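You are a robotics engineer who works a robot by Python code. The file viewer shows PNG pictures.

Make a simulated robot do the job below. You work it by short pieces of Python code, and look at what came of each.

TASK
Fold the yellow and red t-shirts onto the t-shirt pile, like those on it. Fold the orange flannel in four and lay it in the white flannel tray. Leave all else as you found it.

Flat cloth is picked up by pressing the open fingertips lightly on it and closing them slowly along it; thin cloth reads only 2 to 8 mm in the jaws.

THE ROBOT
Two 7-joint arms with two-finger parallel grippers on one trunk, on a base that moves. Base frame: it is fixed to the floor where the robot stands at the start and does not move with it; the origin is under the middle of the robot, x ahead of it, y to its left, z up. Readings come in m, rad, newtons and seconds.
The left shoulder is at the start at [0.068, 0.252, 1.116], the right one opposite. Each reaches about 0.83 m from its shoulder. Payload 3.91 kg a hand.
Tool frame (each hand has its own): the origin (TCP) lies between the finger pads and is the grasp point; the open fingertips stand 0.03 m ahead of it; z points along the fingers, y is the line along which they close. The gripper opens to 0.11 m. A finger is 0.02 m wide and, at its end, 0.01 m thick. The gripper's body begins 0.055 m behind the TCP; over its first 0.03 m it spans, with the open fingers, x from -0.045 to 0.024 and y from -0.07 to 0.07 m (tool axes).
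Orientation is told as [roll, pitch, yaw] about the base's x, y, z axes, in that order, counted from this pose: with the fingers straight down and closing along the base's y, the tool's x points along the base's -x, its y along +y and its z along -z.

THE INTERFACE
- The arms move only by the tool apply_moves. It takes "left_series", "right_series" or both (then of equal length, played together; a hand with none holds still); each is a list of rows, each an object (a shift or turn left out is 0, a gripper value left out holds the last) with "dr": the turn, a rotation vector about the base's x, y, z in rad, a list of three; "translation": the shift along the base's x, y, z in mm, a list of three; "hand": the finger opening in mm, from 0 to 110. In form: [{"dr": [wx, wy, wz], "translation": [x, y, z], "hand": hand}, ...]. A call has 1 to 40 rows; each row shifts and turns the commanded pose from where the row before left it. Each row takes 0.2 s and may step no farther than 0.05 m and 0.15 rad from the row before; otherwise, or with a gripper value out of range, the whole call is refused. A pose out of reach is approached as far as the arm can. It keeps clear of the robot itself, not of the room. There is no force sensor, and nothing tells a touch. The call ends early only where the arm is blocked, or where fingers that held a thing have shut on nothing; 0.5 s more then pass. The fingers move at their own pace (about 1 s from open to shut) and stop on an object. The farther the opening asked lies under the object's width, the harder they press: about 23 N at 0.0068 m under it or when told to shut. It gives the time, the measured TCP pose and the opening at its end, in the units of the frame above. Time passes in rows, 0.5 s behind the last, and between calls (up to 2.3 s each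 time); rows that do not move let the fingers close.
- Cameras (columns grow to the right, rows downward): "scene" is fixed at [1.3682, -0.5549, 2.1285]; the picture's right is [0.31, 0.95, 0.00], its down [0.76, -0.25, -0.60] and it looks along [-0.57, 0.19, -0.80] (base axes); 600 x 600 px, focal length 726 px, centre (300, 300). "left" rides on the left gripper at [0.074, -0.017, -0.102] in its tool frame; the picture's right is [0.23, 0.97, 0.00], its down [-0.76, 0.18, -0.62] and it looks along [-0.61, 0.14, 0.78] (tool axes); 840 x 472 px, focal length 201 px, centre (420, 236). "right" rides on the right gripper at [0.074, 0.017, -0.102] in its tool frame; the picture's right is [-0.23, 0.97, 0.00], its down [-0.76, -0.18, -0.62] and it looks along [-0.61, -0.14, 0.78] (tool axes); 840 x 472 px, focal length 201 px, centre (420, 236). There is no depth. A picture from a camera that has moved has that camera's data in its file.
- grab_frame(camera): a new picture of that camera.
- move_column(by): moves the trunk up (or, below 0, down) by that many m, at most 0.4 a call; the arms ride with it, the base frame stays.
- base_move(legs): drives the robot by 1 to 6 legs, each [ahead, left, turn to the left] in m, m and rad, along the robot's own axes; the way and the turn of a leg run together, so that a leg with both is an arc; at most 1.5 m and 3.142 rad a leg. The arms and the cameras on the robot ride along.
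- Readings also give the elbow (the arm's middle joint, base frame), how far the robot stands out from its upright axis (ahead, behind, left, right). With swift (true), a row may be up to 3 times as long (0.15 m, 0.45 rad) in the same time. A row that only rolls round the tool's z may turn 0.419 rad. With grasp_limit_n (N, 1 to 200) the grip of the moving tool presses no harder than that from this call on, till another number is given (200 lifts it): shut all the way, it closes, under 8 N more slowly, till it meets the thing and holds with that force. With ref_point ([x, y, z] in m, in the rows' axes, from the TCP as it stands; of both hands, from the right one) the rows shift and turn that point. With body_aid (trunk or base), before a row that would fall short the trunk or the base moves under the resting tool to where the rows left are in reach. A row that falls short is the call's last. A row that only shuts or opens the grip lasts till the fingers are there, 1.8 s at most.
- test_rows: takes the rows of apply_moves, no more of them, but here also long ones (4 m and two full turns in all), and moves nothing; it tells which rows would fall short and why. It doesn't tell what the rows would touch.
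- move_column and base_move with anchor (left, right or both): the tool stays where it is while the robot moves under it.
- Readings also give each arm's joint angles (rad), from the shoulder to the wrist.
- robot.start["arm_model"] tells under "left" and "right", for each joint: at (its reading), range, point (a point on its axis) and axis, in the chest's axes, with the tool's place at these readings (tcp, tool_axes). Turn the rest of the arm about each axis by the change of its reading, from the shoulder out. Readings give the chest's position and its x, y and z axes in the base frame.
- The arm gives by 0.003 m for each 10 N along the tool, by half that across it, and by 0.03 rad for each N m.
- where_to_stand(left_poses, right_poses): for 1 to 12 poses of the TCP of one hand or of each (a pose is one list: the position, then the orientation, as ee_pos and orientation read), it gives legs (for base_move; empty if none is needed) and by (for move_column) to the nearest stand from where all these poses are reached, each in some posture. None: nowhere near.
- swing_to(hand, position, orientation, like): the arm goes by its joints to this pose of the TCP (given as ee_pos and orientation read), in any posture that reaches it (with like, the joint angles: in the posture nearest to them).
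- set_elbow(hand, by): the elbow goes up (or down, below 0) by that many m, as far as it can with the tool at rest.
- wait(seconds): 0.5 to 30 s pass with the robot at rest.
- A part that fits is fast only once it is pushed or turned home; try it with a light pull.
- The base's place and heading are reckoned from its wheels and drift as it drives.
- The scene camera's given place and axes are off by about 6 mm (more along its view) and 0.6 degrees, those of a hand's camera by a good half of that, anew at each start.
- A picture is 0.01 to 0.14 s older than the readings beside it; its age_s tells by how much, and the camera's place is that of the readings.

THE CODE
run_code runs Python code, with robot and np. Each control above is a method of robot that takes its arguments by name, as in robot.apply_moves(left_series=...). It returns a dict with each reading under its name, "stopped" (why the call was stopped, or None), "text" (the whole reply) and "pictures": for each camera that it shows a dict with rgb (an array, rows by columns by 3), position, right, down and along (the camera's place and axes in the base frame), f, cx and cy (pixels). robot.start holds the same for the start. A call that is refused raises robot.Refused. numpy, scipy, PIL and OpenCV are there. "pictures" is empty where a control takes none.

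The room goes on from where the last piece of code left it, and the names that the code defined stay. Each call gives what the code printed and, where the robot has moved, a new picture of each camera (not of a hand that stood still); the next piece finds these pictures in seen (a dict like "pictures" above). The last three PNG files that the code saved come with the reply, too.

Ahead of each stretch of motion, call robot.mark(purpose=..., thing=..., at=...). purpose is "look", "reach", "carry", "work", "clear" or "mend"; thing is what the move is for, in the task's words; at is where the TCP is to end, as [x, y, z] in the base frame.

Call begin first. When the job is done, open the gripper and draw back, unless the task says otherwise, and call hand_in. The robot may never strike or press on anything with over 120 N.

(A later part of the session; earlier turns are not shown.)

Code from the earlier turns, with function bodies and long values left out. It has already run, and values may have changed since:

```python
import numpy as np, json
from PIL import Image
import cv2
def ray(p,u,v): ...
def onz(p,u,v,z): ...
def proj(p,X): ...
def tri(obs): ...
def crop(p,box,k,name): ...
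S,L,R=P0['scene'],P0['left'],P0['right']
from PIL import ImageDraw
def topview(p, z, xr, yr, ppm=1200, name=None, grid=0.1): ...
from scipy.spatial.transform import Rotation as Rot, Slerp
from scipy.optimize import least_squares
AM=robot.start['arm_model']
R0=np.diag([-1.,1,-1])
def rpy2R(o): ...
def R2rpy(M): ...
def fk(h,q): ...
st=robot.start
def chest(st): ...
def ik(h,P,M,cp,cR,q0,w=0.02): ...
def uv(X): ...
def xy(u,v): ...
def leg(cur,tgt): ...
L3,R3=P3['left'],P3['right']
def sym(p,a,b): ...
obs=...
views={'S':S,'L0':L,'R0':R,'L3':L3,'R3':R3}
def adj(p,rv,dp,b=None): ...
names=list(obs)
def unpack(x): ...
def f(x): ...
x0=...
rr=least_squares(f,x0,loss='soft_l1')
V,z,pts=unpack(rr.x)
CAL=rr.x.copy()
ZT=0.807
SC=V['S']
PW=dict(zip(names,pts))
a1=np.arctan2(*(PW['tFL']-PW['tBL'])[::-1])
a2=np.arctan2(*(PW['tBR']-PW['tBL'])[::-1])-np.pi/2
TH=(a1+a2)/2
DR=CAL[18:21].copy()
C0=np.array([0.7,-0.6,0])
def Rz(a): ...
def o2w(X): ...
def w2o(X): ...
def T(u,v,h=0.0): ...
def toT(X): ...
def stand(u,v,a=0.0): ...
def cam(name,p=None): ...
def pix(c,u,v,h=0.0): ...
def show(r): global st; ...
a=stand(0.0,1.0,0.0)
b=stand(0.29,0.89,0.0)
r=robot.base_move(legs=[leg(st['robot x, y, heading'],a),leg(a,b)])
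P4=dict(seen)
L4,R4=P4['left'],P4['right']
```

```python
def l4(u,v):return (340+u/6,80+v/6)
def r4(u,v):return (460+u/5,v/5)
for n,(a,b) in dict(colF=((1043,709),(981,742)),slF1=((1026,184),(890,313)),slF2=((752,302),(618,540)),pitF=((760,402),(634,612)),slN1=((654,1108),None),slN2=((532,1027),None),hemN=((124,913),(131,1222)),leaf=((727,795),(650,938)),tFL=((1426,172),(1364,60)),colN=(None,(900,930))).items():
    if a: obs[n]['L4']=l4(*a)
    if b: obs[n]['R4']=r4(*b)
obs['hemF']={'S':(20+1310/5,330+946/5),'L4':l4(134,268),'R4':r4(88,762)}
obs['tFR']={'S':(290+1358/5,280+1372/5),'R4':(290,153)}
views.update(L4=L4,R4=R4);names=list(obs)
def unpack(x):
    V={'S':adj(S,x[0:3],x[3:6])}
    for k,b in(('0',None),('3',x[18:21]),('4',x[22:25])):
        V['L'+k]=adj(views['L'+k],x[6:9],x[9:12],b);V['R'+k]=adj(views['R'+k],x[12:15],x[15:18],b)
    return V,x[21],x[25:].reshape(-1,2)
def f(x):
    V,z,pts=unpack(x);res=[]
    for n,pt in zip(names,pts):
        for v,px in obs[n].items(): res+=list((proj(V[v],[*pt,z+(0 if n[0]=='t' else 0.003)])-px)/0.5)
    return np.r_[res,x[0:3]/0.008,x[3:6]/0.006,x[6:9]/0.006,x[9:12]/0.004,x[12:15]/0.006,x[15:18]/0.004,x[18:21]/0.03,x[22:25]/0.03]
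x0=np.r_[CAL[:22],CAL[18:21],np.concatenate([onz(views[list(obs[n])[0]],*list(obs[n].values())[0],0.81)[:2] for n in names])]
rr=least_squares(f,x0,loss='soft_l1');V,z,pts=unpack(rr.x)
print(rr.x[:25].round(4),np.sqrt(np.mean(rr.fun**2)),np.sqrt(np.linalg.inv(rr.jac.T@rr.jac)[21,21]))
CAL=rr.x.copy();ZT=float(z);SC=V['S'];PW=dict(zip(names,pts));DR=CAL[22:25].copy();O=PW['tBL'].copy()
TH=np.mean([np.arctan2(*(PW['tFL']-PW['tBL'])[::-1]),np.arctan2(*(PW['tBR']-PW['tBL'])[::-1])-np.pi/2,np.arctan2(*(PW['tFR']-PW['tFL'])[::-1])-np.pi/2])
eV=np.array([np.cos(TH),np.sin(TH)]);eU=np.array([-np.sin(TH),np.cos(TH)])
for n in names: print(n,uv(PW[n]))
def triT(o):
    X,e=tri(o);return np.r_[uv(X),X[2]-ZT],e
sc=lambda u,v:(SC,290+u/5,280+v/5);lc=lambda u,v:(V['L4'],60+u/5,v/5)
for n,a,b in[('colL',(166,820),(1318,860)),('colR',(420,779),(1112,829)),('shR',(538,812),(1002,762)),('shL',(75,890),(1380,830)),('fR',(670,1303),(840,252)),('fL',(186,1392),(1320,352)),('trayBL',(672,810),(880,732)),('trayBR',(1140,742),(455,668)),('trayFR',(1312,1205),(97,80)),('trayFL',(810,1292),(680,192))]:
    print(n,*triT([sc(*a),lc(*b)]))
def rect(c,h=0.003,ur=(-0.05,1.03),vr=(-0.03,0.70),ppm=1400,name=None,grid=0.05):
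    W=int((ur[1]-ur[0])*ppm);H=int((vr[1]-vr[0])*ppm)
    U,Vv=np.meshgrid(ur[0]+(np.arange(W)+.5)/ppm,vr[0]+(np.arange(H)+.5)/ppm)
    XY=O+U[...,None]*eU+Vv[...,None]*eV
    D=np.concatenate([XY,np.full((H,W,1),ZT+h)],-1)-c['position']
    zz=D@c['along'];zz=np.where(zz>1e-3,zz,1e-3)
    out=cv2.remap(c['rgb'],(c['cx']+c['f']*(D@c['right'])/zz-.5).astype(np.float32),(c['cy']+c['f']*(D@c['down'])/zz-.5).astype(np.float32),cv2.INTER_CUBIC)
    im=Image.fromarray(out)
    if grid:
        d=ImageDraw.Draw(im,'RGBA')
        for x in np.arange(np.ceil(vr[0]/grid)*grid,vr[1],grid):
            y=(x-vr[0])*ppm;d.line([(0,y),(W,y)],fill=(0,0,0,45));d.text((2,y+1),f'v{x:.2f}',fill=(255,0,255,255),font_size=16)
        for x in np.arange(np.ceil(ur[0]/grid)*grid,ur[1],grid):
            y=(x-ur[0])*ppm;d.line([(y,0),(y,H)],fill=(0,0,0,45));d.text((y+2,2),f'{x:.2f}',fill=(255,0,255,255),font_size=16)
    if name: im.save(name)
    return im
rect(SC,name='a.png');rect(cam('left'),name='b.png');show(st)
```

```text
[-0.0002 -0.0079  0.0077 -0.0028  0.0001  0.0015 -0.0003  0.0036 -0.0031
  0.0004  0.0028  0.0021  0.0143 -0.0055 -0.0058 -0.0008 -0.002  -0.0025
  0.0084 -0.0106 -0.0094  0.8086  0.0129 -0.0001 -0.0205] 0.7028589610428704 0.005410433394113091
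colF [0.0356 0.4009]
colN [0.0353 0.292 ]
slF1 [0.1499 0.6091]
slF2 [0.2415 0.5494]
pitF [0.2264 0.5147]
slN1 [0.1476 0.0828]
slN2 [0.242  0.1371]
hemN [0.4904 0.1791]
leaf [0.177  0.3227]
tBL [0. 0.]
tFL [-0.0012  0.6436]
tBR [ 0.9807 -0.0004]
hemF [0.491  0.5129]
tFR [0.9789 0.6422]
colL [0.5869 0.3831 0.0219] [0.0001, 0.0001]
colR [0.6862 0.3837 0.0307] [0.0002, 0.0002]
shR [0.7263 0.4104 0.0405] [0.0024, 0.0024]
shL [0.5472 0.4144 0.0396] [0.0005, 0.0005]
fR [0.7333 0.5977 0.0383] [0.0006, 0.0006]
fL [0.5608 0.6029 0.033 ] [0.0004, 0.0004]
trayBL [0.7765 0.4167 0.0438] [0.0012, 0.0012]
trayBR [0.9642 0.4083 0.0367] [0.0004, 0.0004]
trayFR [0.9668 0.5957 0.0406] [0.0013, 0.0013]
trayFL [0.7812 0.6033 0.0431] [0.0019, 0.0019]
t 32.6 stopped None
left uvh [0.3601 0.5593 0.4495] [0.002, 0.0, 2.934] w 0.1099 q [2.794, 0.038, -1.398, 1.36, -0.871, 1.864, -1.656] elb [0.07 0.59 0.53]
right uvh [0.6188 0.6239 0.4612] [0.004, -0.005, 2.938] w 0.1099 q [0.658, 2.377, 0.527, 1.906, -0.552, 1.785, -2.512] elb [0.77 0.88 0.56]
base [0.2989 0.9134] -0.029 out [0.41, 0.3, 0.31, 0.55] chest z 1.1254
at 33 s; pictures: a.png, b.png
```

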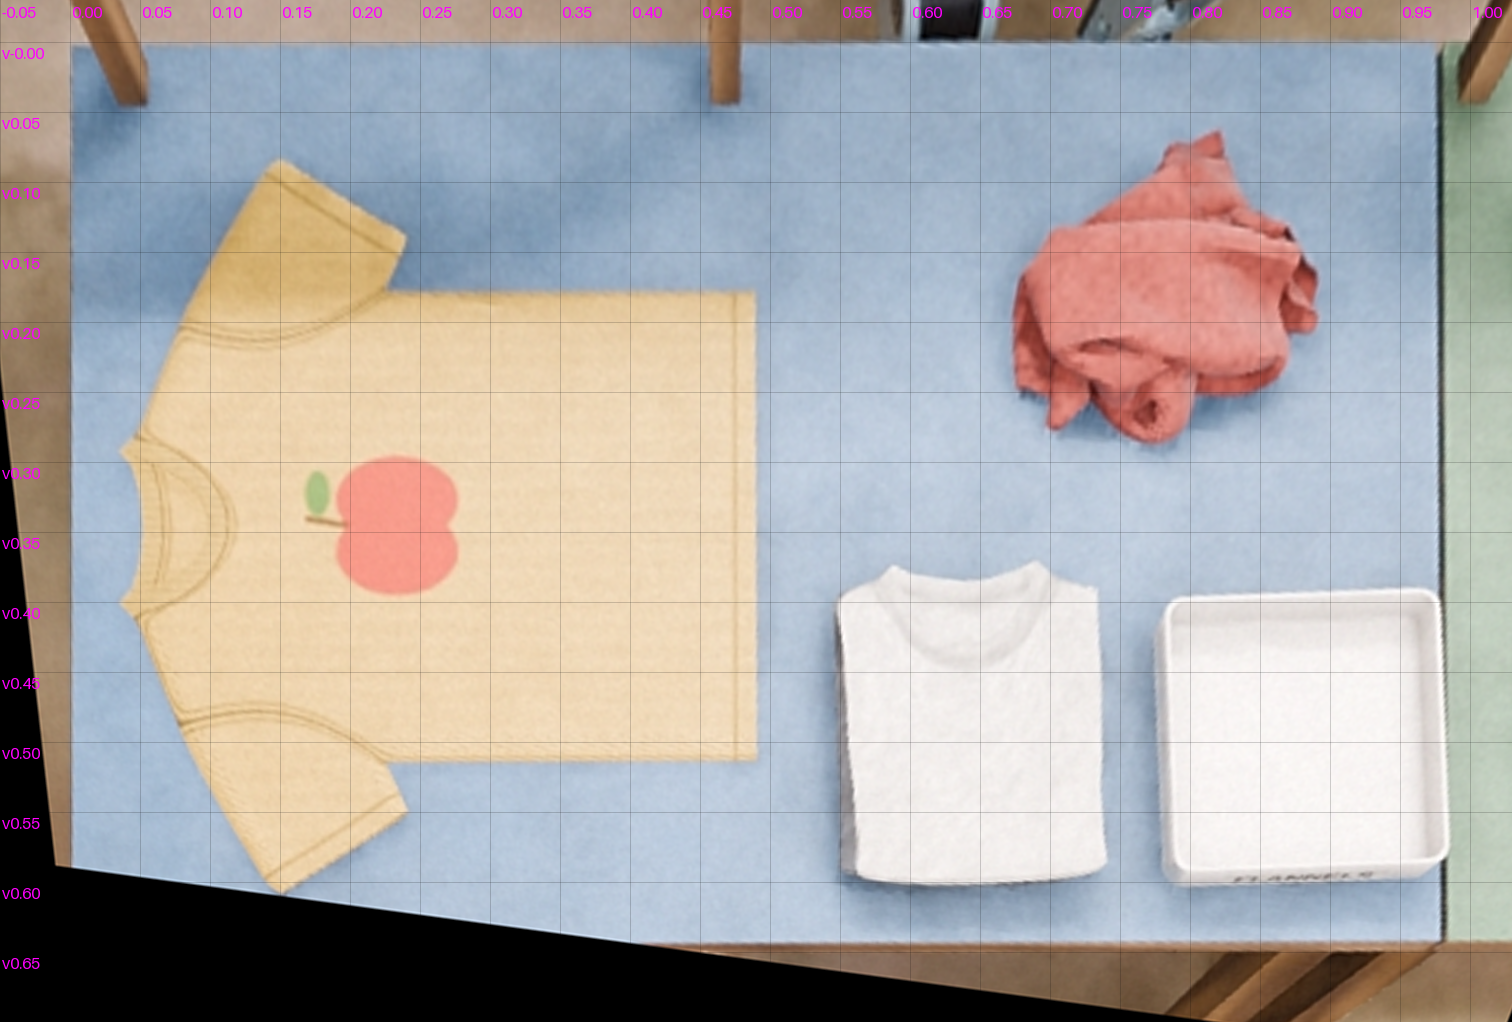

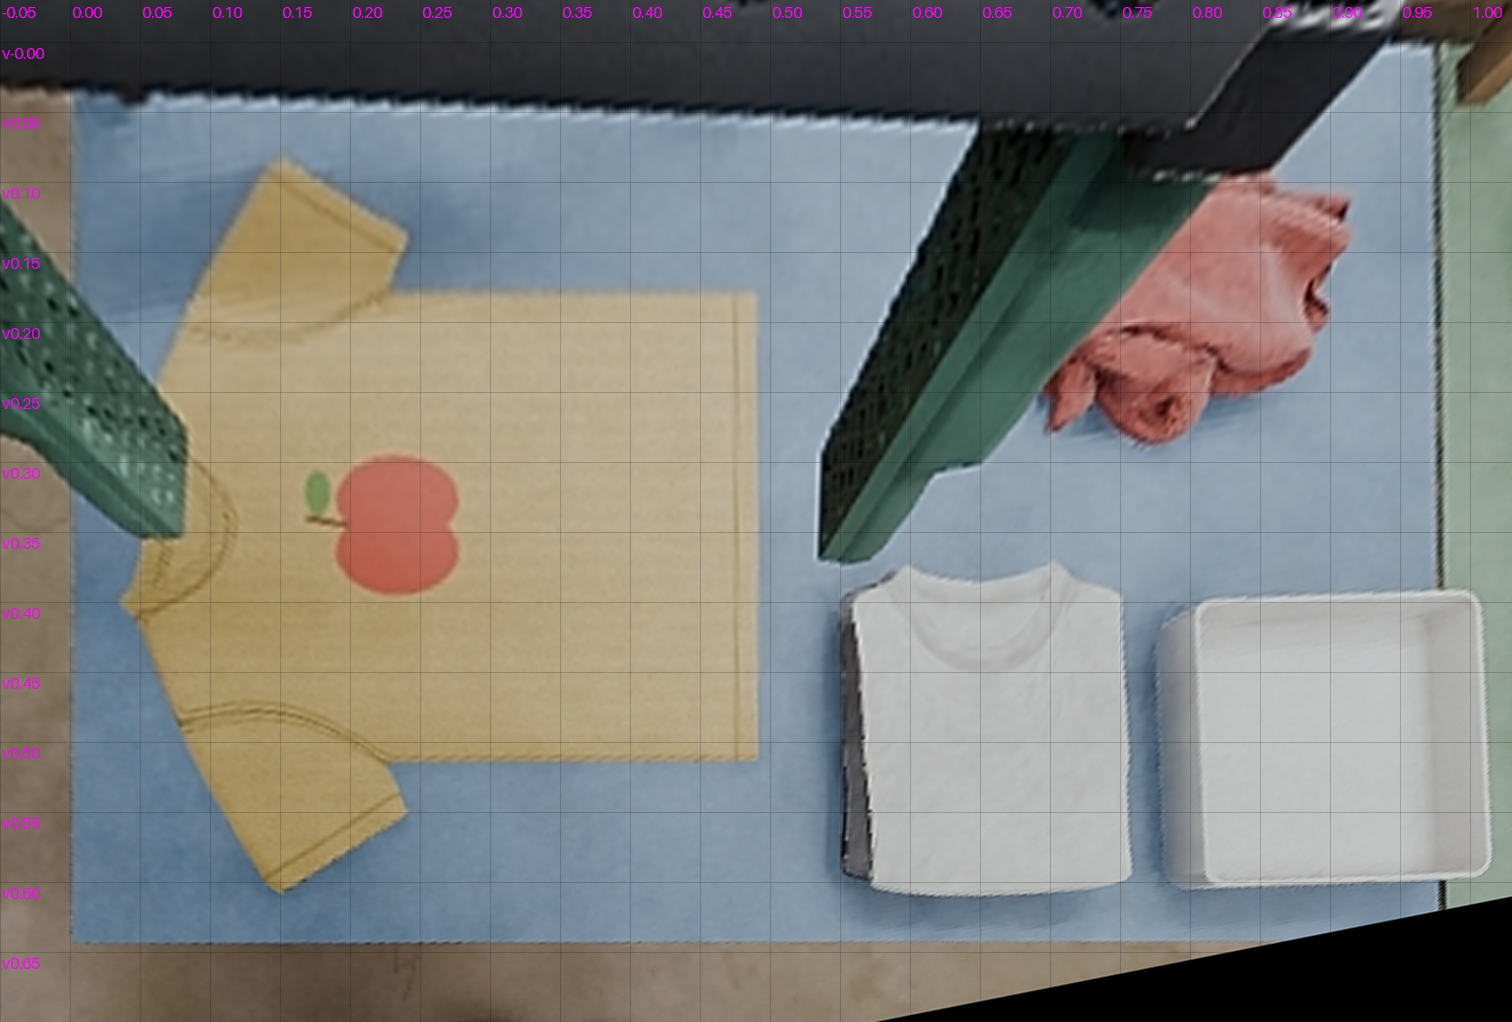

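```python
from scipy.interpolate import PchipInterpolator
H2=('left','right');D=np.deg2rad
def ori(yaw,fwd=0,side=0):
    # degrees; relative to facing -v. fwd>0: fingers point away (-v); side>0: fingers point left (-u)
    return Rz(TH+np.pi-DR[2])@Rot.from_rotvec([D(side),-D(fwd),0]).as_matrix()@Rz(D(yaw))@R0
def WP(u,v,h,M,w=None,tip=True):
    # h: fingertip height over the table
    p=T(u,v,h)
    return (p-0.03*M[:,2] if tip else p,M,w)
CMD={}
def sync(hs=H2):
    for h in hs: CMD[h]=(np.array(st[h+'_ee_pos']),rpy2R(st[h+'_orientation']),CMD[h][2] if h in CMD else 110)
def tip(h,r=None):
    r=r or st;return toT(np.array(r[h+'_ee_pos'])+0.03*rpy2R(r[h+'_orientation'])[:,2])
def plan(left=None,right=None,step=0.04,rstep=0.12,ease=True,minrows=1):
    W={h:w for h,w in(('left',left),('right',right)) if w};n=len(next(iter(W.values())))
    ts=np.linspace(0,n,n*200+1);F={};cost=np.zeros(len(ts)-1)
    for h,w in W.items():
        assert len(w)==n
        pts=[CMD[h]]+list(w);ws=[]
        for p in pts: ws.append(p[2] if p[2] is not None else ws[-1])
        Pp=np.array([p[0] for p in pts]);fp=PchipInterpolator(np.arange(n+1),Pp);fr=Slerp(np.arange(n+1),Rot.from_matrix([p[1] for p in pts]))
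        F[h]=(fp,fr,ws);q=fr(ts)
        cost=np.maximum(cost,np.maximum(np.linalg.norm(np.diff(fp(ts),axis=0),axis=1)/step,(q[1:]*q[:-1].inv()).magnitude()/rstep))
    c=np.r_[0,np.cumsum(cost+1e-9)];N=max(int(np.ceil(c[-1]+(1 if ease and c[-1]>1.5 else 0))),minrows)
    wt=np.ones(N)
    if ease and N>2: wt[0]=wt[-1]=0.5
    tt=np.clip(np.interp(np.cumsum(wt)/wt.sum()*c[-1],c,ts),0,n);tt[-1]=n
    out={};end={}
    for h,(fp,fr,ws) in F.items():
        p0,M0,_=CMD[h];rows=[]
        for t in tt:
            p=fp(t);M=fr(t).as_matrix();w=float(np.interp(t,np.arange(n+1),ws))
            row={'translation':((p-p0)*1000).tolist(),'dr':Rot.from_matrix(M@M0.T).as_rotvec().tolist()}
            if max(ws)!=min(ws): row['hand']=w
            rows.append(row);p0,M0=p,M
        out[h+'_series']=rows;end[h]=(p0,M0,ws[-1])
    return out,end
def test(*a,**k):
    out,end=plan(*a,**k);print('rows',len(next(iter(out.values()))));print(robot.test_rows(**{k:v[:40] for k,v in out.items()})['text'])
def show(r):
    global st
    st=r
    print('t',r['t'],'stopped',r['stopped'])
    for h in H2: print(h,'tip',tip(h),'err mm',((np.array(r[h+'_ee_pos'])-CMD[h][0])*1000).round(1) if h in CMD else '','w',r[h+'_width'],'q',np.round(r[h+'_joint angles'],2).tolist(),'elb',toT(r[h+'_elbow']).round(2))
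    b=r['robot x, y, heading'];print('base',toT([b[0],b[1],0])[:2],round((b[2]+DR[2]-TH)%(2*np.pi)-np.pi,3),'chest z',r['chest position'][2])
def go(left=None,right=None,kw={},quiet=False,**k):
    global st
    out,end=plan(left,right,**k);N=len(next(iter(out.values())))
    for i in range(0,N,40):
        r=robot.apply_moves(**{a:b[i:i+40] for a,b in out.items()},**kw);st=r
        if r['stopped']:
            print('STOPPED',r['text'][:600])
            for h in end: CMD[h]=end[h]
            sync(end.keys());break
    else: CMD.update(end)
    if not quiet or r['stopped']: show(r)
    return r
sync()
cp,cR=chest(st)
for h,w in(('left',WP(0.15,0.575,0.14,ori(-90))),('right',WP(0.472,0.49,0.14,ori(90)))):
    for q0 in([1.3,0.6,-0.9,2,1.07,-1.7,-0.5],[1.5,1.2,-0.9,2,1.2,-1.5,-0.5]):
        q,e1,e2,pts=ik(h,w[0],w[1],cp,cR,np.array(q0));print(h,q.round(2),e1,e2,toT(pts[3]))
S4=cam('scene');b=st['robot x, y, heading'];B=o2w([b[0],b[1],0]);hd=b[2]+DR[2]
for z in(1.45,1.5,1.55,1.6): print(z,[ (Rz(-hd)@(onz(S4,u,v,z)-B)).round(3) for u,v in[(285,465),(0,402)]])
```

```text
left [ 1.72  0.67 -1.    2.4   1.64 -2.01  0.13] 2.370202738427585e-05 0.00011608792144072257 [-0.1291  0.5695  0.2282]
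left [ 1.81  0.71 -1.09  2.4   1.66 -1.92  0.12] 2.3348384269277654e-05 0.0001259338751932261 [-0.1391  0.5704  0.252 ]
right [ 1.75  0.63 -1.02  2.07  1.5  -2.01 -0.25] 1.4119457892773158e-05 9.827420011541461e-05 [0.7356 0.587  0.232 ]
right [ 1.79  0.65 -1.07  2.07  1.53 -1.96 -0.24] 1.3086901613482953e-05 9.118604780071964e-05 [0.741  0.5876 0.2444]
1.45 [array([ 0.229, -0.188,  1.45 ]), array([0.332, 0.106, 1.45 ])]
1.5 [array([ 0.207, -0.187,  1.5  ]), array([0.302, 0.085, 1.5  ])]
1.55 [array([ 0.185, -0.186,  1.55 ]), array([0.272, 0.064, 1.55 ])]
1.6 [array([ 0.163, -0.186,  1.6  ]), array([0.243, 0.043, 1.6  ])]
at 33 s; pictures: none, as the robot has not moved
```

```python
def swing(h,w,like):
    r=robot.swing_to(hand=h,position=w[0].tolist(),orientation=R2rpy(w[1]).tolist(),like=list(map(float,like)))
    global st;st=r;sync([h]);show(r);return r
def like_for(h,w,eh,q0):
    cp,cR=chest(st);rg=np.array(AM[h]['range']);Pc=cR.T@(w[0]-cp);Mc=cR.T@w[1]
    def f(q):
        p,m,pts=fk(h,q);return np.r_[(p-Pc)*10,Rot.from_matrix(m@Mc.T).as_rotvec()*2,(cp+cR@pts[3])[2]-ZT-eh]
    return least_squares(f,q0,bounds=(rg[:,0],rg[:,1])).x
wl=WP(0.15,0.575,0.13,ori(-90));wr=WP(0.472,0.49,0.13,ori(90))
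ql=like_for('left',wl,0.33,[1.8,0.7,-1.1,2.4,1.6,-1.9,0.1]);qr=like_for('right',wr,0.33,[1.8,0.7,-1.1,2.1,1.5,-1.9,-0.2]);print(ql,qr)
robot.mark(purpose='reach',thing='yellow t-shirt',at=wr[0].tolist())
swing('right',wr,qr)
robot.mark(purpose='reach',thing='yellow t-shirt',at=wl[0].tolist())
swing('left',wl,ql)
```

```text
[ 2.148   0.7873 -1.4878  2.4035  1.7109 -1.6224  0.0817] [ 2.1499  0.7335 -1.5281  2.076   1.6702 -1.6265 -0.2545]
t 38.2 stopped None
left tip [0.3598 0.5593 0.4196] err mm [ 0.  -0.3  0.1] w 0.1099 q [2.79, 0.04, -1.4, 1.36, -0.87, 1.86, -1.66] elb [0.07 0.59 0.53]
right tip [0.4719 0.4903 0.1298] err mm [0. 0. 0.] w 0.1099 q [2.15, 0.73, -1.53, 2.08, 1.67, -1.63, -0.25] elb [0.76 0.6  0.33]
base [0.299  0.9134] -0.029 chest z 1.1256
t 43.9 stopped None
left tip [0.1495 0.575  0.13  ] err mm [0. 0. 0.] w 0.1099 q [2.12, 0.79, -1.46, 2.4, 1.7, -1.64, 0.09] elb [-0.16  0.58  0.32]
right tip [0.4718 0.49   0.1298] err mm [-0.3  0.   0. ] w 0.1099 q [2.15, 0.74, -1.52, 2.08, 1.67, -1.63, -0.25] elb [0.76 0.6  0.33]
base [0.299  0.9134] -0.029 chest z 1.1251
at 44 s; pictures: scene, right, left
```

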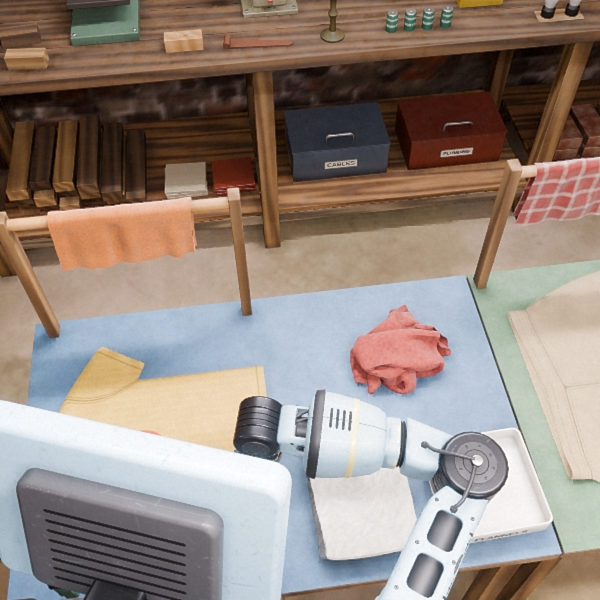

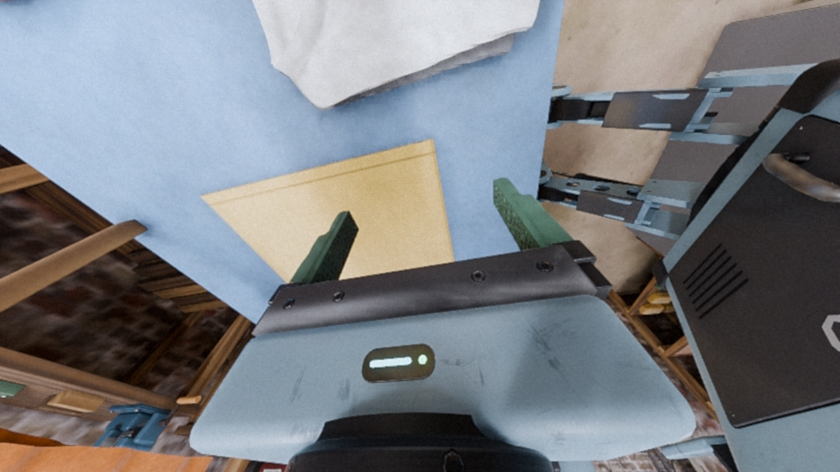

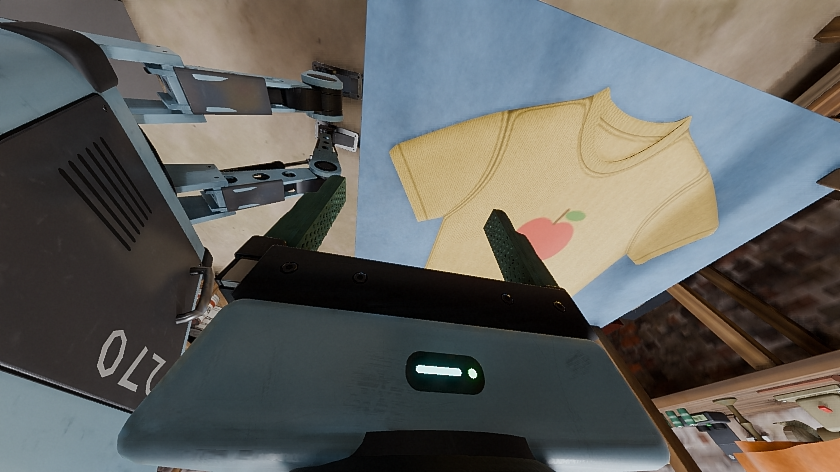

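```python
P5=dict(seen)
crop(P5['left'],(370,70,740,280),4,'a.png');crop(P5['right'],(180,0,560,260),4,'b.png')
```

```text
at 44 s; pictures: a.png, b.png
```

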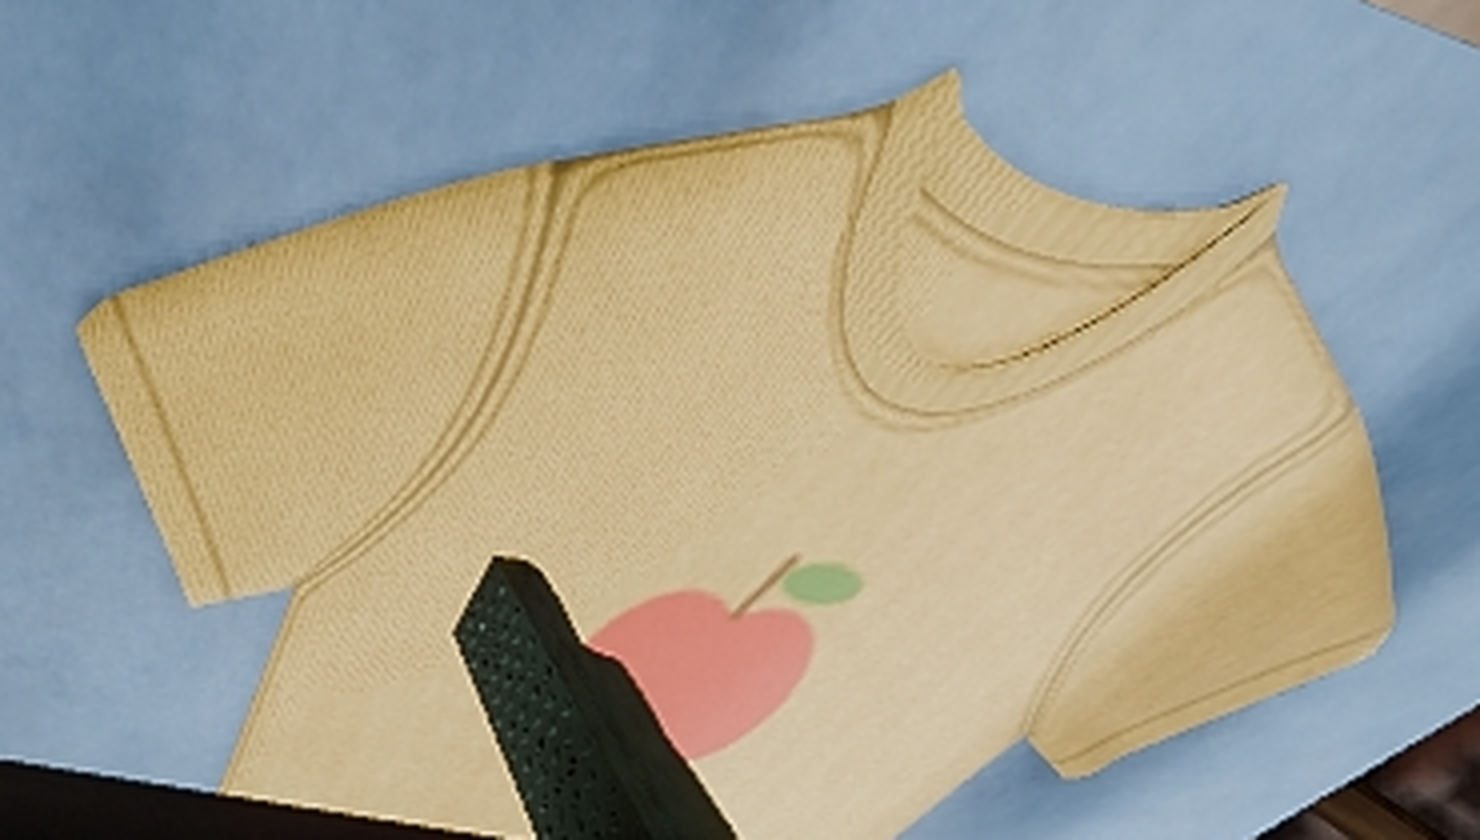

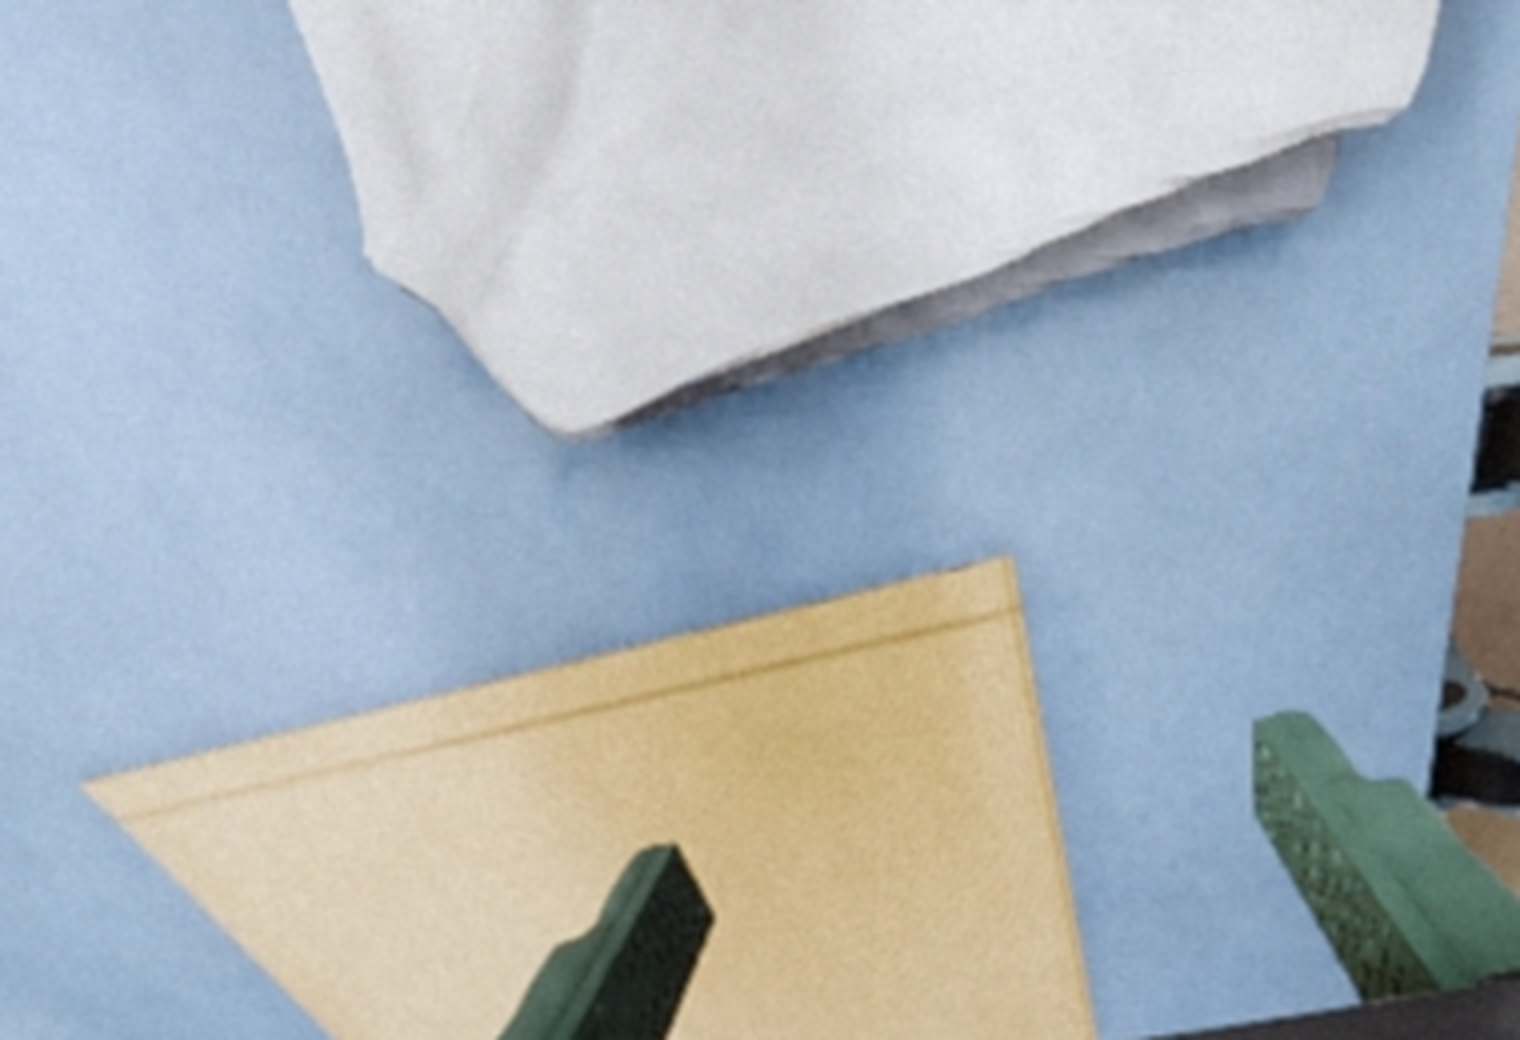

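```python
def fitoff(c,pairs,rot=False):
    def f(x):
        q=adj(c,x[3:6],np.zeros(3));q['position']=q['position']+[*(x[0]*eU+x[1]*eV),x[2]]
        return np.r_[np.concatenate([proj(q,[*PW[n],ZT+0.003])-px for n,px in pairs]),x[3:6]/(0.01 if rot else 1e-4)]
    r=least_squares(f,np.zeros(6));return r.x,r.fun.round(1)
a=lambda u,v:(370+u/4,70+v/4);b=lambda u,v:(180+u/4,v/4)
pl=[('slF1',a(77,328)),('slF2',a(192,609)),('pitF',a(296,590)),('colF',a(957,66)),('colN',a(1288,183)),('leaf',a(822,583)),('slN1',a(1388,645)),('slN2',a(1068,781))]
pr=[('hemN',b(80,785)),('hemF',b(1011,554))]
for rot in(0,1): print(fitoff(cam('left'),pl,rot));print(fitoff(cam('right'),pr,rot))
for h in H2:
    M=rpy2R(st[h+'_orientation']);p=np.array(st[h+'_ee_pos'])
    for x in(0.01,-0.01):
        for y in(0.055,-0.055):
            X=p+M@[x,y,0.03];print(h,x,y,proj(seen[h],X).round(1),proj(cam(h),o2w(X)).round(1))
```

```text
(array([-0.0072, -0.0019, -0.0055, -0.    ,  0.    , -0.    ]), array([-0.7, -0.8,  1. , -0.6, -0.2,  0.6, -0.7,  0.6, -0.5,  0.1,  0.5,
        0.5,  1. , -0.5,  0.4, -0.2, -0. ,  0. , -0. ]))
(array([-0.0025,  0.0048, -0.0055, -0.    ,  0.    , -0.    ]), array([ 0.1,  0.5, -0.1, -0.4, -0. ,  0. , -0. ]))
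(array([-0.0073, -0.0012, -0.0065, -0.0025,  0.0028,  0.0003]), array([-0.8, -0.9,  0.9, -0.5, -0.2,  0.6, -0.1,  0.5, -0.2,  0.3,  0.4,
        0.6,  0.4, -0.5, -0.1, -0.3, -0.3,  0.3,  0. ]))
(array([-0.0021,  0.0048, -0.0054, -0.0001,  0.0011, -0.0022]), array([ 0. ,  0.1, -0. , -0.1, -0. ,  0.1, -0.2]))
left 0.01 0.055 [494.1 209. ] [493.9 205.1]
left 0.01 -0.055 [344.5 177.3] [342.2 171.8]
left -0.01 0.055 [483.1 229.7] [482.6 226.3]
left -0.01 -0.055 [344.6 202.7] [342.3 198. ]
right 0.01 0.055 [494.  175.3] [495.1 182.6]
right 0.01 -0.055 [345.1 207.2] [348.8 212.8]
right -0.01 0.055 [494.1 200.8] [495.2 207.3]
right -0.01 -0.055 [356.2 227.9] [359.3 233. ]
at 44 s; pictures: none, as the robot has not moved
```

```python
for n,px in pl: obs[n]['L5']=px
for n,px in pr: obs[n]['R5']=px
views.update(L5=P5['left'],R5=P5['right'])
FT={'L5':[(0.055,(488.75,218.5)),(-0.055,(346,189))],'R5':[(0.055,(493.4,191.5)),(-0.055,(353.75,219.75))]}
st5=st
def unpack(x):
    V={'S':adj(S,x[0:3],x[3:6])}
    for k,b in(('0',None),('3',x[18:21]),('4',x[22:25]),('5',x[22:25])):
        for c,i,j in(('L',6,25),('R',12,31)):
            q=adj(views[c+k],x[i:i+3],x[i+3:i+6],b);j+=3*(k=='5');q['position']=q['position']+x[j:j+3];V[c+k]=q
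    return V,x[21],x[37:].reshape(-1,2)
def f(x):
    V,z,pts=unpack(x);res=[]
    for n,pt in zip(names,pts):
        for v,px in obs[n].items(): res+=list((proj(V[v],[*pt,z+(0 if n[0]=='t' else 0.003)])-px)/0.5)
    for v,h,i in(('L5','left',6),('R5','right',12)):
        M=rpy2R(st5[h+'_orientation']);p=np.array(st5[h+'_ee_pos']);q=adj(views[v],x[i:i+3],x[i+3:i+6])
        for y,px in FT[v]: res+=list((proj(q,p+M@[0,y,0.03])-px)/0.7)
    return np.r_[res,x[0:3]/0.008,x[3:6]/0.006,x[6:9]/0.006,x[9:12]/0.003,x[12:15]/0.006,x[15:18]/0.003,x[18:21]/0.03,x[22:25]/0.03,x[25:37]/0.003]
x0=np.r_[CAL[:25],np.zeros(12),CAL[25:]]
rr=least_squares(f,x0,loss='soft_l1');V,z,pts=unpack(rr.x)
print(rr.x[:37].round(4),np.sqrt(np.mean(rr.fun**2)))
print('table z as told: left',z-rr.x[30],'right',z-rr.x[36])
for nm,j in(('L',28),('R',34)): print(nm,rr.x[j:j+2]@eU,rr.x[j:j+2]@eV)
CAL=rr.x.copy();SC=V['S'];PW=dict(zip(names,pts));DR=CAL[22:25].copy();O=PW['tBL'].copy();ZT=float(z)
for n in names: print(n,uv(PW[n]))
show(st)
```

```text
[ 0.002  -0.0075  0.0062 -0.0026 -0.0019  0.0058 -0.005   0.0057 -0.0047
 -0.0015  0.0004 -0.0005  0.0169 -0.0039 -0.0086 -0.0002  0.0014 -0.0036
  0.0049 -0.0031 -0.0119  0.816   0.0082  0.002  -0.0221  0.0002  0.0004
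  0.0021 -0.0025 -0.0006 -0.0008  0.0002  0.0015  0.0012  0.0053 -0.001
 -0.0018] 0.7164124634454485
table z as told: left 0.8168323817086584 right 0.817793138492487
L -0.0010595486385650856 -0.002341630207415421
R 4.3292685043436844e-05 0.005346866375876172
colF [0.0354 0.3983]
colN [0.0352 0.2901]
slF1 [0.1497 0.6047]
slF2 [0.2408 0.546 ]
pitF [0.2251 0.5111]
slN1 [0.1477 0.0818]
slN2 [0.2409 0.1356]
hemN [0.4877 0.1768]
leaf [0.1761 0.3207]
tBL [0. 0.]
tFL [-0.0007  0.6395]
tBR [ 0.9742 -0.0027]
hemF [0.488  0.5089]
tFR [0.9732 0.6368]
t 43.9 stopped None
left tip [0.1453 0.5695 0.1226] err mm [0. 0. 0.] w 0.1099 q [2.12, 0.79, -1.46, 2.4, 1.7, -1.64, 0.09] elb [-0.16  0.57  0.32]
right tip [0.4678 0.485  0.1224] err mm [-0.3  0.   0. ] w 0.1099 q [2.15, 0.74, -1.52, 2.08, 1.67, -1.63, -0.25] elb [0.76 0.59 0.32]
base [0.2942 0.9081] -0.03 chest z 1.1251
at 44 s; pictures: none, as the robot has not moved
```

```python
gl=(0.151,0.573);gr=(0.470,0.481)
robot.mark(purpose='reach',thing='yellow t-shirt',at=WP(*gr,0,ori(90))[0].tolist())
go([WP(*gl,0.03,ori(-90),40),WP(*gl,0.007,ori(-90),40)],[WP(*gr,0.03,ori(90),38),WP(*gr,0.007,ori(90),38)],step=0.025)
def err(h): return (np.array(st[h+'_ee_pos'])-CMD[h][0])*1000
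def touch(hs,want=1.5,maxd=0.012):
    # go on down until the arm gives by about `want` mm
    done=0
    while True:
        W={}
        for h in hs:
            e=err(h)[2]
            if e<want*0.7:
                d=0.003 if e<0.5 else (want-e)/1000+0.0003
                W[h]=[(CMD[h][0]-[0,0,d],CMD[h][1],None)]
        if not W or done>=maxd: break
        r=go(W.get('left'),W.get('right'),quiet=True);done+=0.003
        print([(h,round(tip(h)[2],4),err(h).round(1)) for h in hs])
        if r['stopped']:break
touch(H2,maxd=0.009);show(st)
```

```text
t 45.5 stopped None
left tip [0.1517 0.5731 0.0079] err mm [0.1 0.7 0.9] w 0.04 q [1.88, 0.76, -1.65, 2.38, 1.33, -1.53, 0.09] elb [-0.16  0.57  0.25]
right tip [0.4701 0.4809 0.0071] err mm [-0.   0.2  0.1] w 0.0375 q [1.95, 0.73, -1.66, 2.05, 1.41, -1.46, -0.27] elb [0.76 0.59 0.26]
base [0.2942 0.9081] -0.03 chest z 1.1255
[('left', np.float64(0.0077), array([0.2, 0.7, 1.6])), ('right', np.float64(0.0056), array([-0.2,  0.2,  1.6]))]
t 46.1 stopped None
left tip [0.1517 0.5732 0.0077] err mm [0.2 0.7 1.6] w 0.04 q [1.88, 0.76, -1.65, 2.38, 1.33, -1.53, 0.09] elb [-0.16  0.57  0.25]
right tip [0.47   0.4806 0.0056] err mm [-0.2  0.2  1.6] w 0.0375 q [1.94, 0.73, -1.66, 2.05, 1.4, -1.46, -0.27] elb [0.76 0.59 0.26]
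base [0.2942 0.908 ] -0.03 chest z 1.1256
at 46 s; pictures: scene, right, left
```

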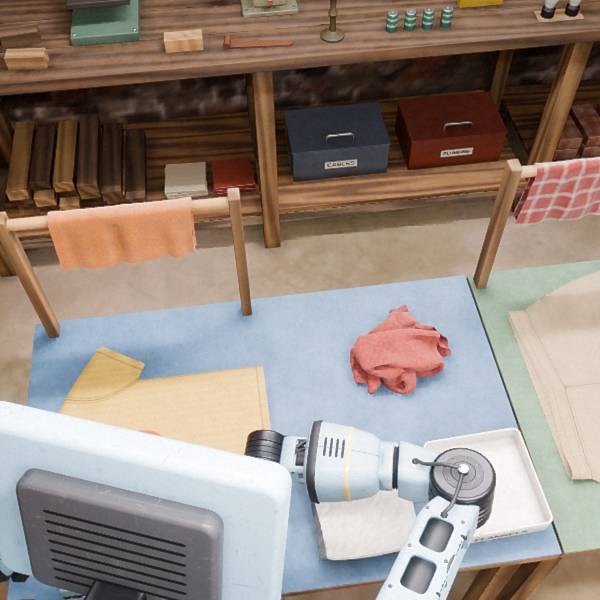

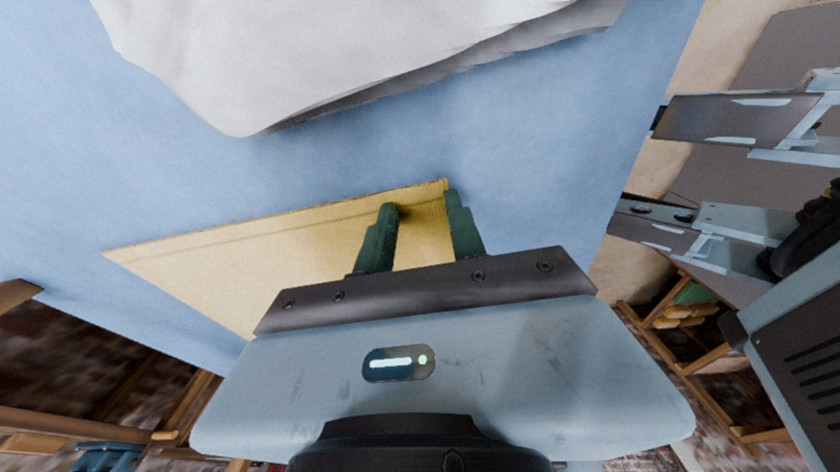

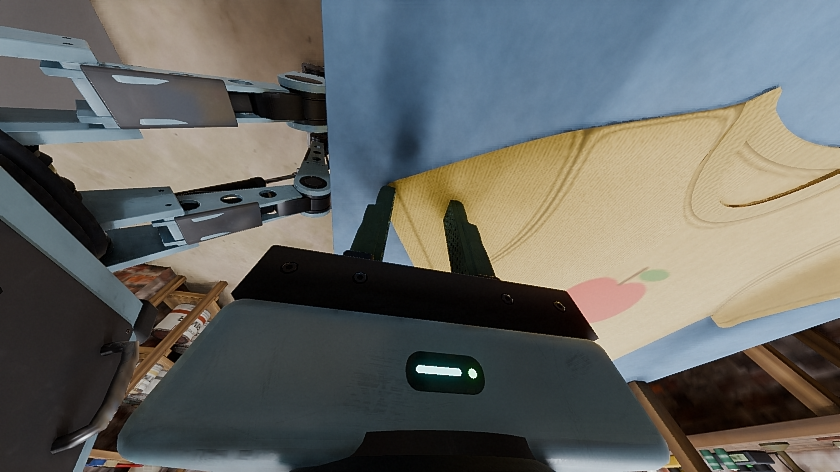

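```python
def grip(hs,to=0,dw=5):
    n=max(int(np.ceil(abs(CMD[h][2]-to)/dw)) for h in hs);out={}
    for h in hs:
        ws=np.linspace(CMD[h][2],to,n+1)[1:]
        out[h+'_series']=[{'hand':float(w)} for w in ws];CMD[h]=(CMD[h][0],CMD[h][1],to)
    r=robot.apply_moves(**out);show(r);return r
def zoomgrip(hs=H2):
    ims=[Image.fromarray(robot.grab_frame(camera=h)['pictures'][h]['rgb']).crop((320,130,520,280)).resize((800,600),Image.LANCZOS) for h in hs]
    im=Image.new('RGB',(800*len(ims),600))
    for i,m in enumerate(ims): im.paste(m,(800*i,0))
    im.save('g.png')
robot.mark(purpose='work',thing='yellow t-shirt',at=CMD['right'][0].tolist())
grip(H2);zoomgrip()
```

```text
t 49.4 stopped None
left tip [0.1523 0.5726 0.0078] err mm [-0.1  1.2  1.7] w 0.0035 q [1.87, 0.76, -1.65, 2.38, 1.32, -1.53, 0.09] elb [-0.16  0.57  0.25]
right tip [0.4695 0.4805 0.0058] err mm [-0.6 -0.3  1.8] w 0.0041 q [1.94, 0.73, -1.66, 2.04, 1.41, -1.46, -0.28] elb [0.76 0.59 0.26]
base [0.2942 0.9081] -0.03 chest z 1.1254
at 49 s; pictures: scene, right, left, g.png
```

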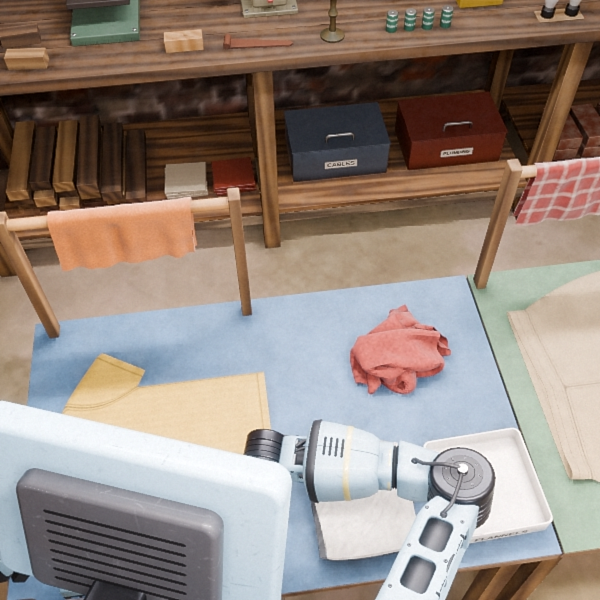

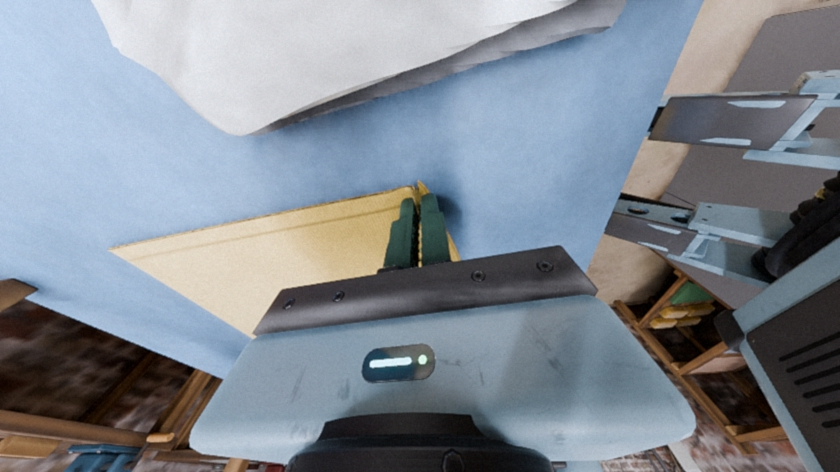

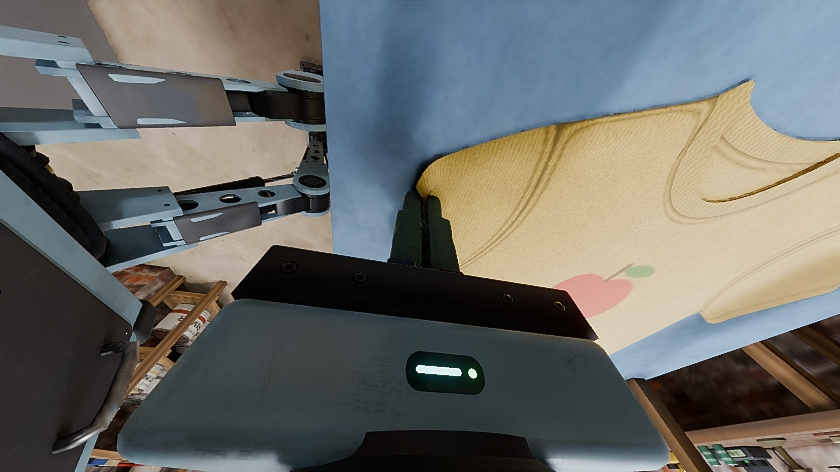

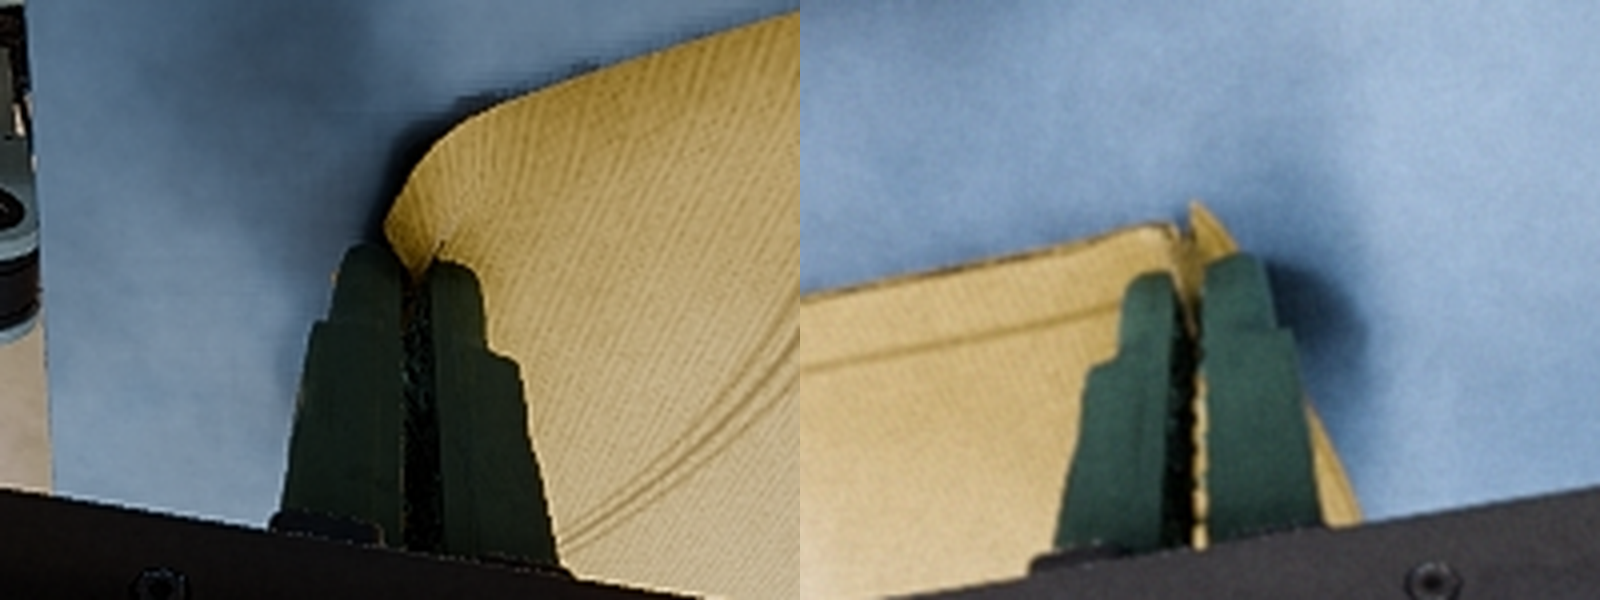

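```python
Lw=[WP(0.151,0.575,0.06,ori(-90)),WP(0.146,0.58,0.27,ori(-90)),WP(0.14,0.585,0.50,ori(-90))]
Rw=[WP(0.470,0.486,0.05,ori(90)),WP(0.468,0.53,0.215,ori(90)),WP(0.463,0.585,0.44,ori(90))]
for a,b in zip(Lw,Rw): print(np.linalg.norm(a[0]-b[0]))
test(Lw,Rw,step=0.035)
```

```text
0.33133366867856934
0.33046785017607994
0.3285254936835191
rows 16
left hand would fall short: row 15, 16 (row 15: joint 1, 6 at its end (1 is at the shoulder); short by 0.027 m and 0.0 rad; the last pose is in reach with the trunk moved by 0.05 m; with body_aid the robot looks for a place from which the rows are in reach)
at 49 s; pictures: scene
```

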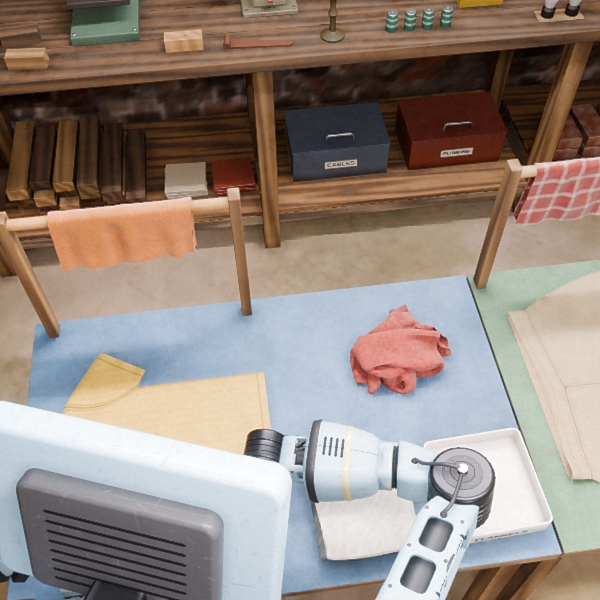

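```python
for sd,fw in((20,0),(25,10),(30,15)):
    Lw=[WP(0.151,0.575,0.06,ori(-90)),WP(0.146,0.58,0.27,ori(-90,fw/2,-sd/2)),WP(0.14,0.59,0.50,ori(-90,fw,-sd))]
    Rw=[WP(0.470,0.486,0.05,ori(90)),WP(0.468,0.53,0.215,ori(90,fw/2,sd/2)),WP(0.463,0.59,0.44,ori(90,fw,sd))]
    print(sd,fw);test(Lw,Rw,step=0.035)
```

```text
20 0
rows 16
every row is in reach
25 10
rows 16
every row is in reach
30 15
rows 16
every row is in reach
at 49 s; pictures: scene
```

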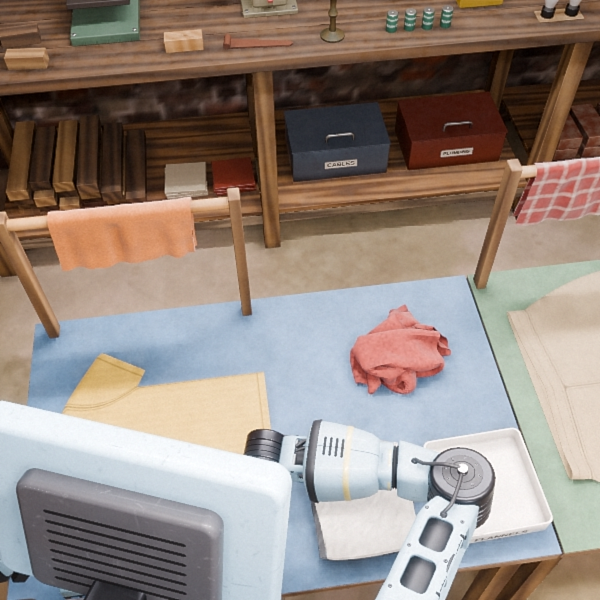

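```python
sd=20
Lw=[WP(0.151,0.575,0.06,ori(-90)),WP(0.146,0.58,0.27,ori(-90,0,-sd/2)),WP(0.14,0.59,0.50,ori(-90,0,-sd))]
Rw=[WP(0.470,0.486,0.05,ori(90)),WP(0.468,0.53,0.215,ori(90,0,sd/2)),WP(0.463,0.59,0.44,ori(90,0,sd))]
robot.mark(purpose='work',thing='yellow t-shirt',at=Rw[-1][0].tolist())
go(Lw,Rw,step=0.03)
```

```text
t 53.5 stopped None
left tip [0.1411 0.5899 0.5001] err mm [-0.   1.2  0.2] w 0.0032 q [2.7, 0.67, -1.0, 1.66, 2.42, -2.0, -0.03] elb [-0.14  0.62  0.48]
right tip [0.4632 0.5897 0.4407] err mm [-0.3  0.2  0.8] w 0.0041 q [2.63, 0.77, -1.09, 1.84, 2.4, -1.86, -0.14] elb [0.77 0.65 0.45]
base [0.2942 0.9081] -0.03 chest z 1.1253
at 54 s; pictures: scene, right, left
```

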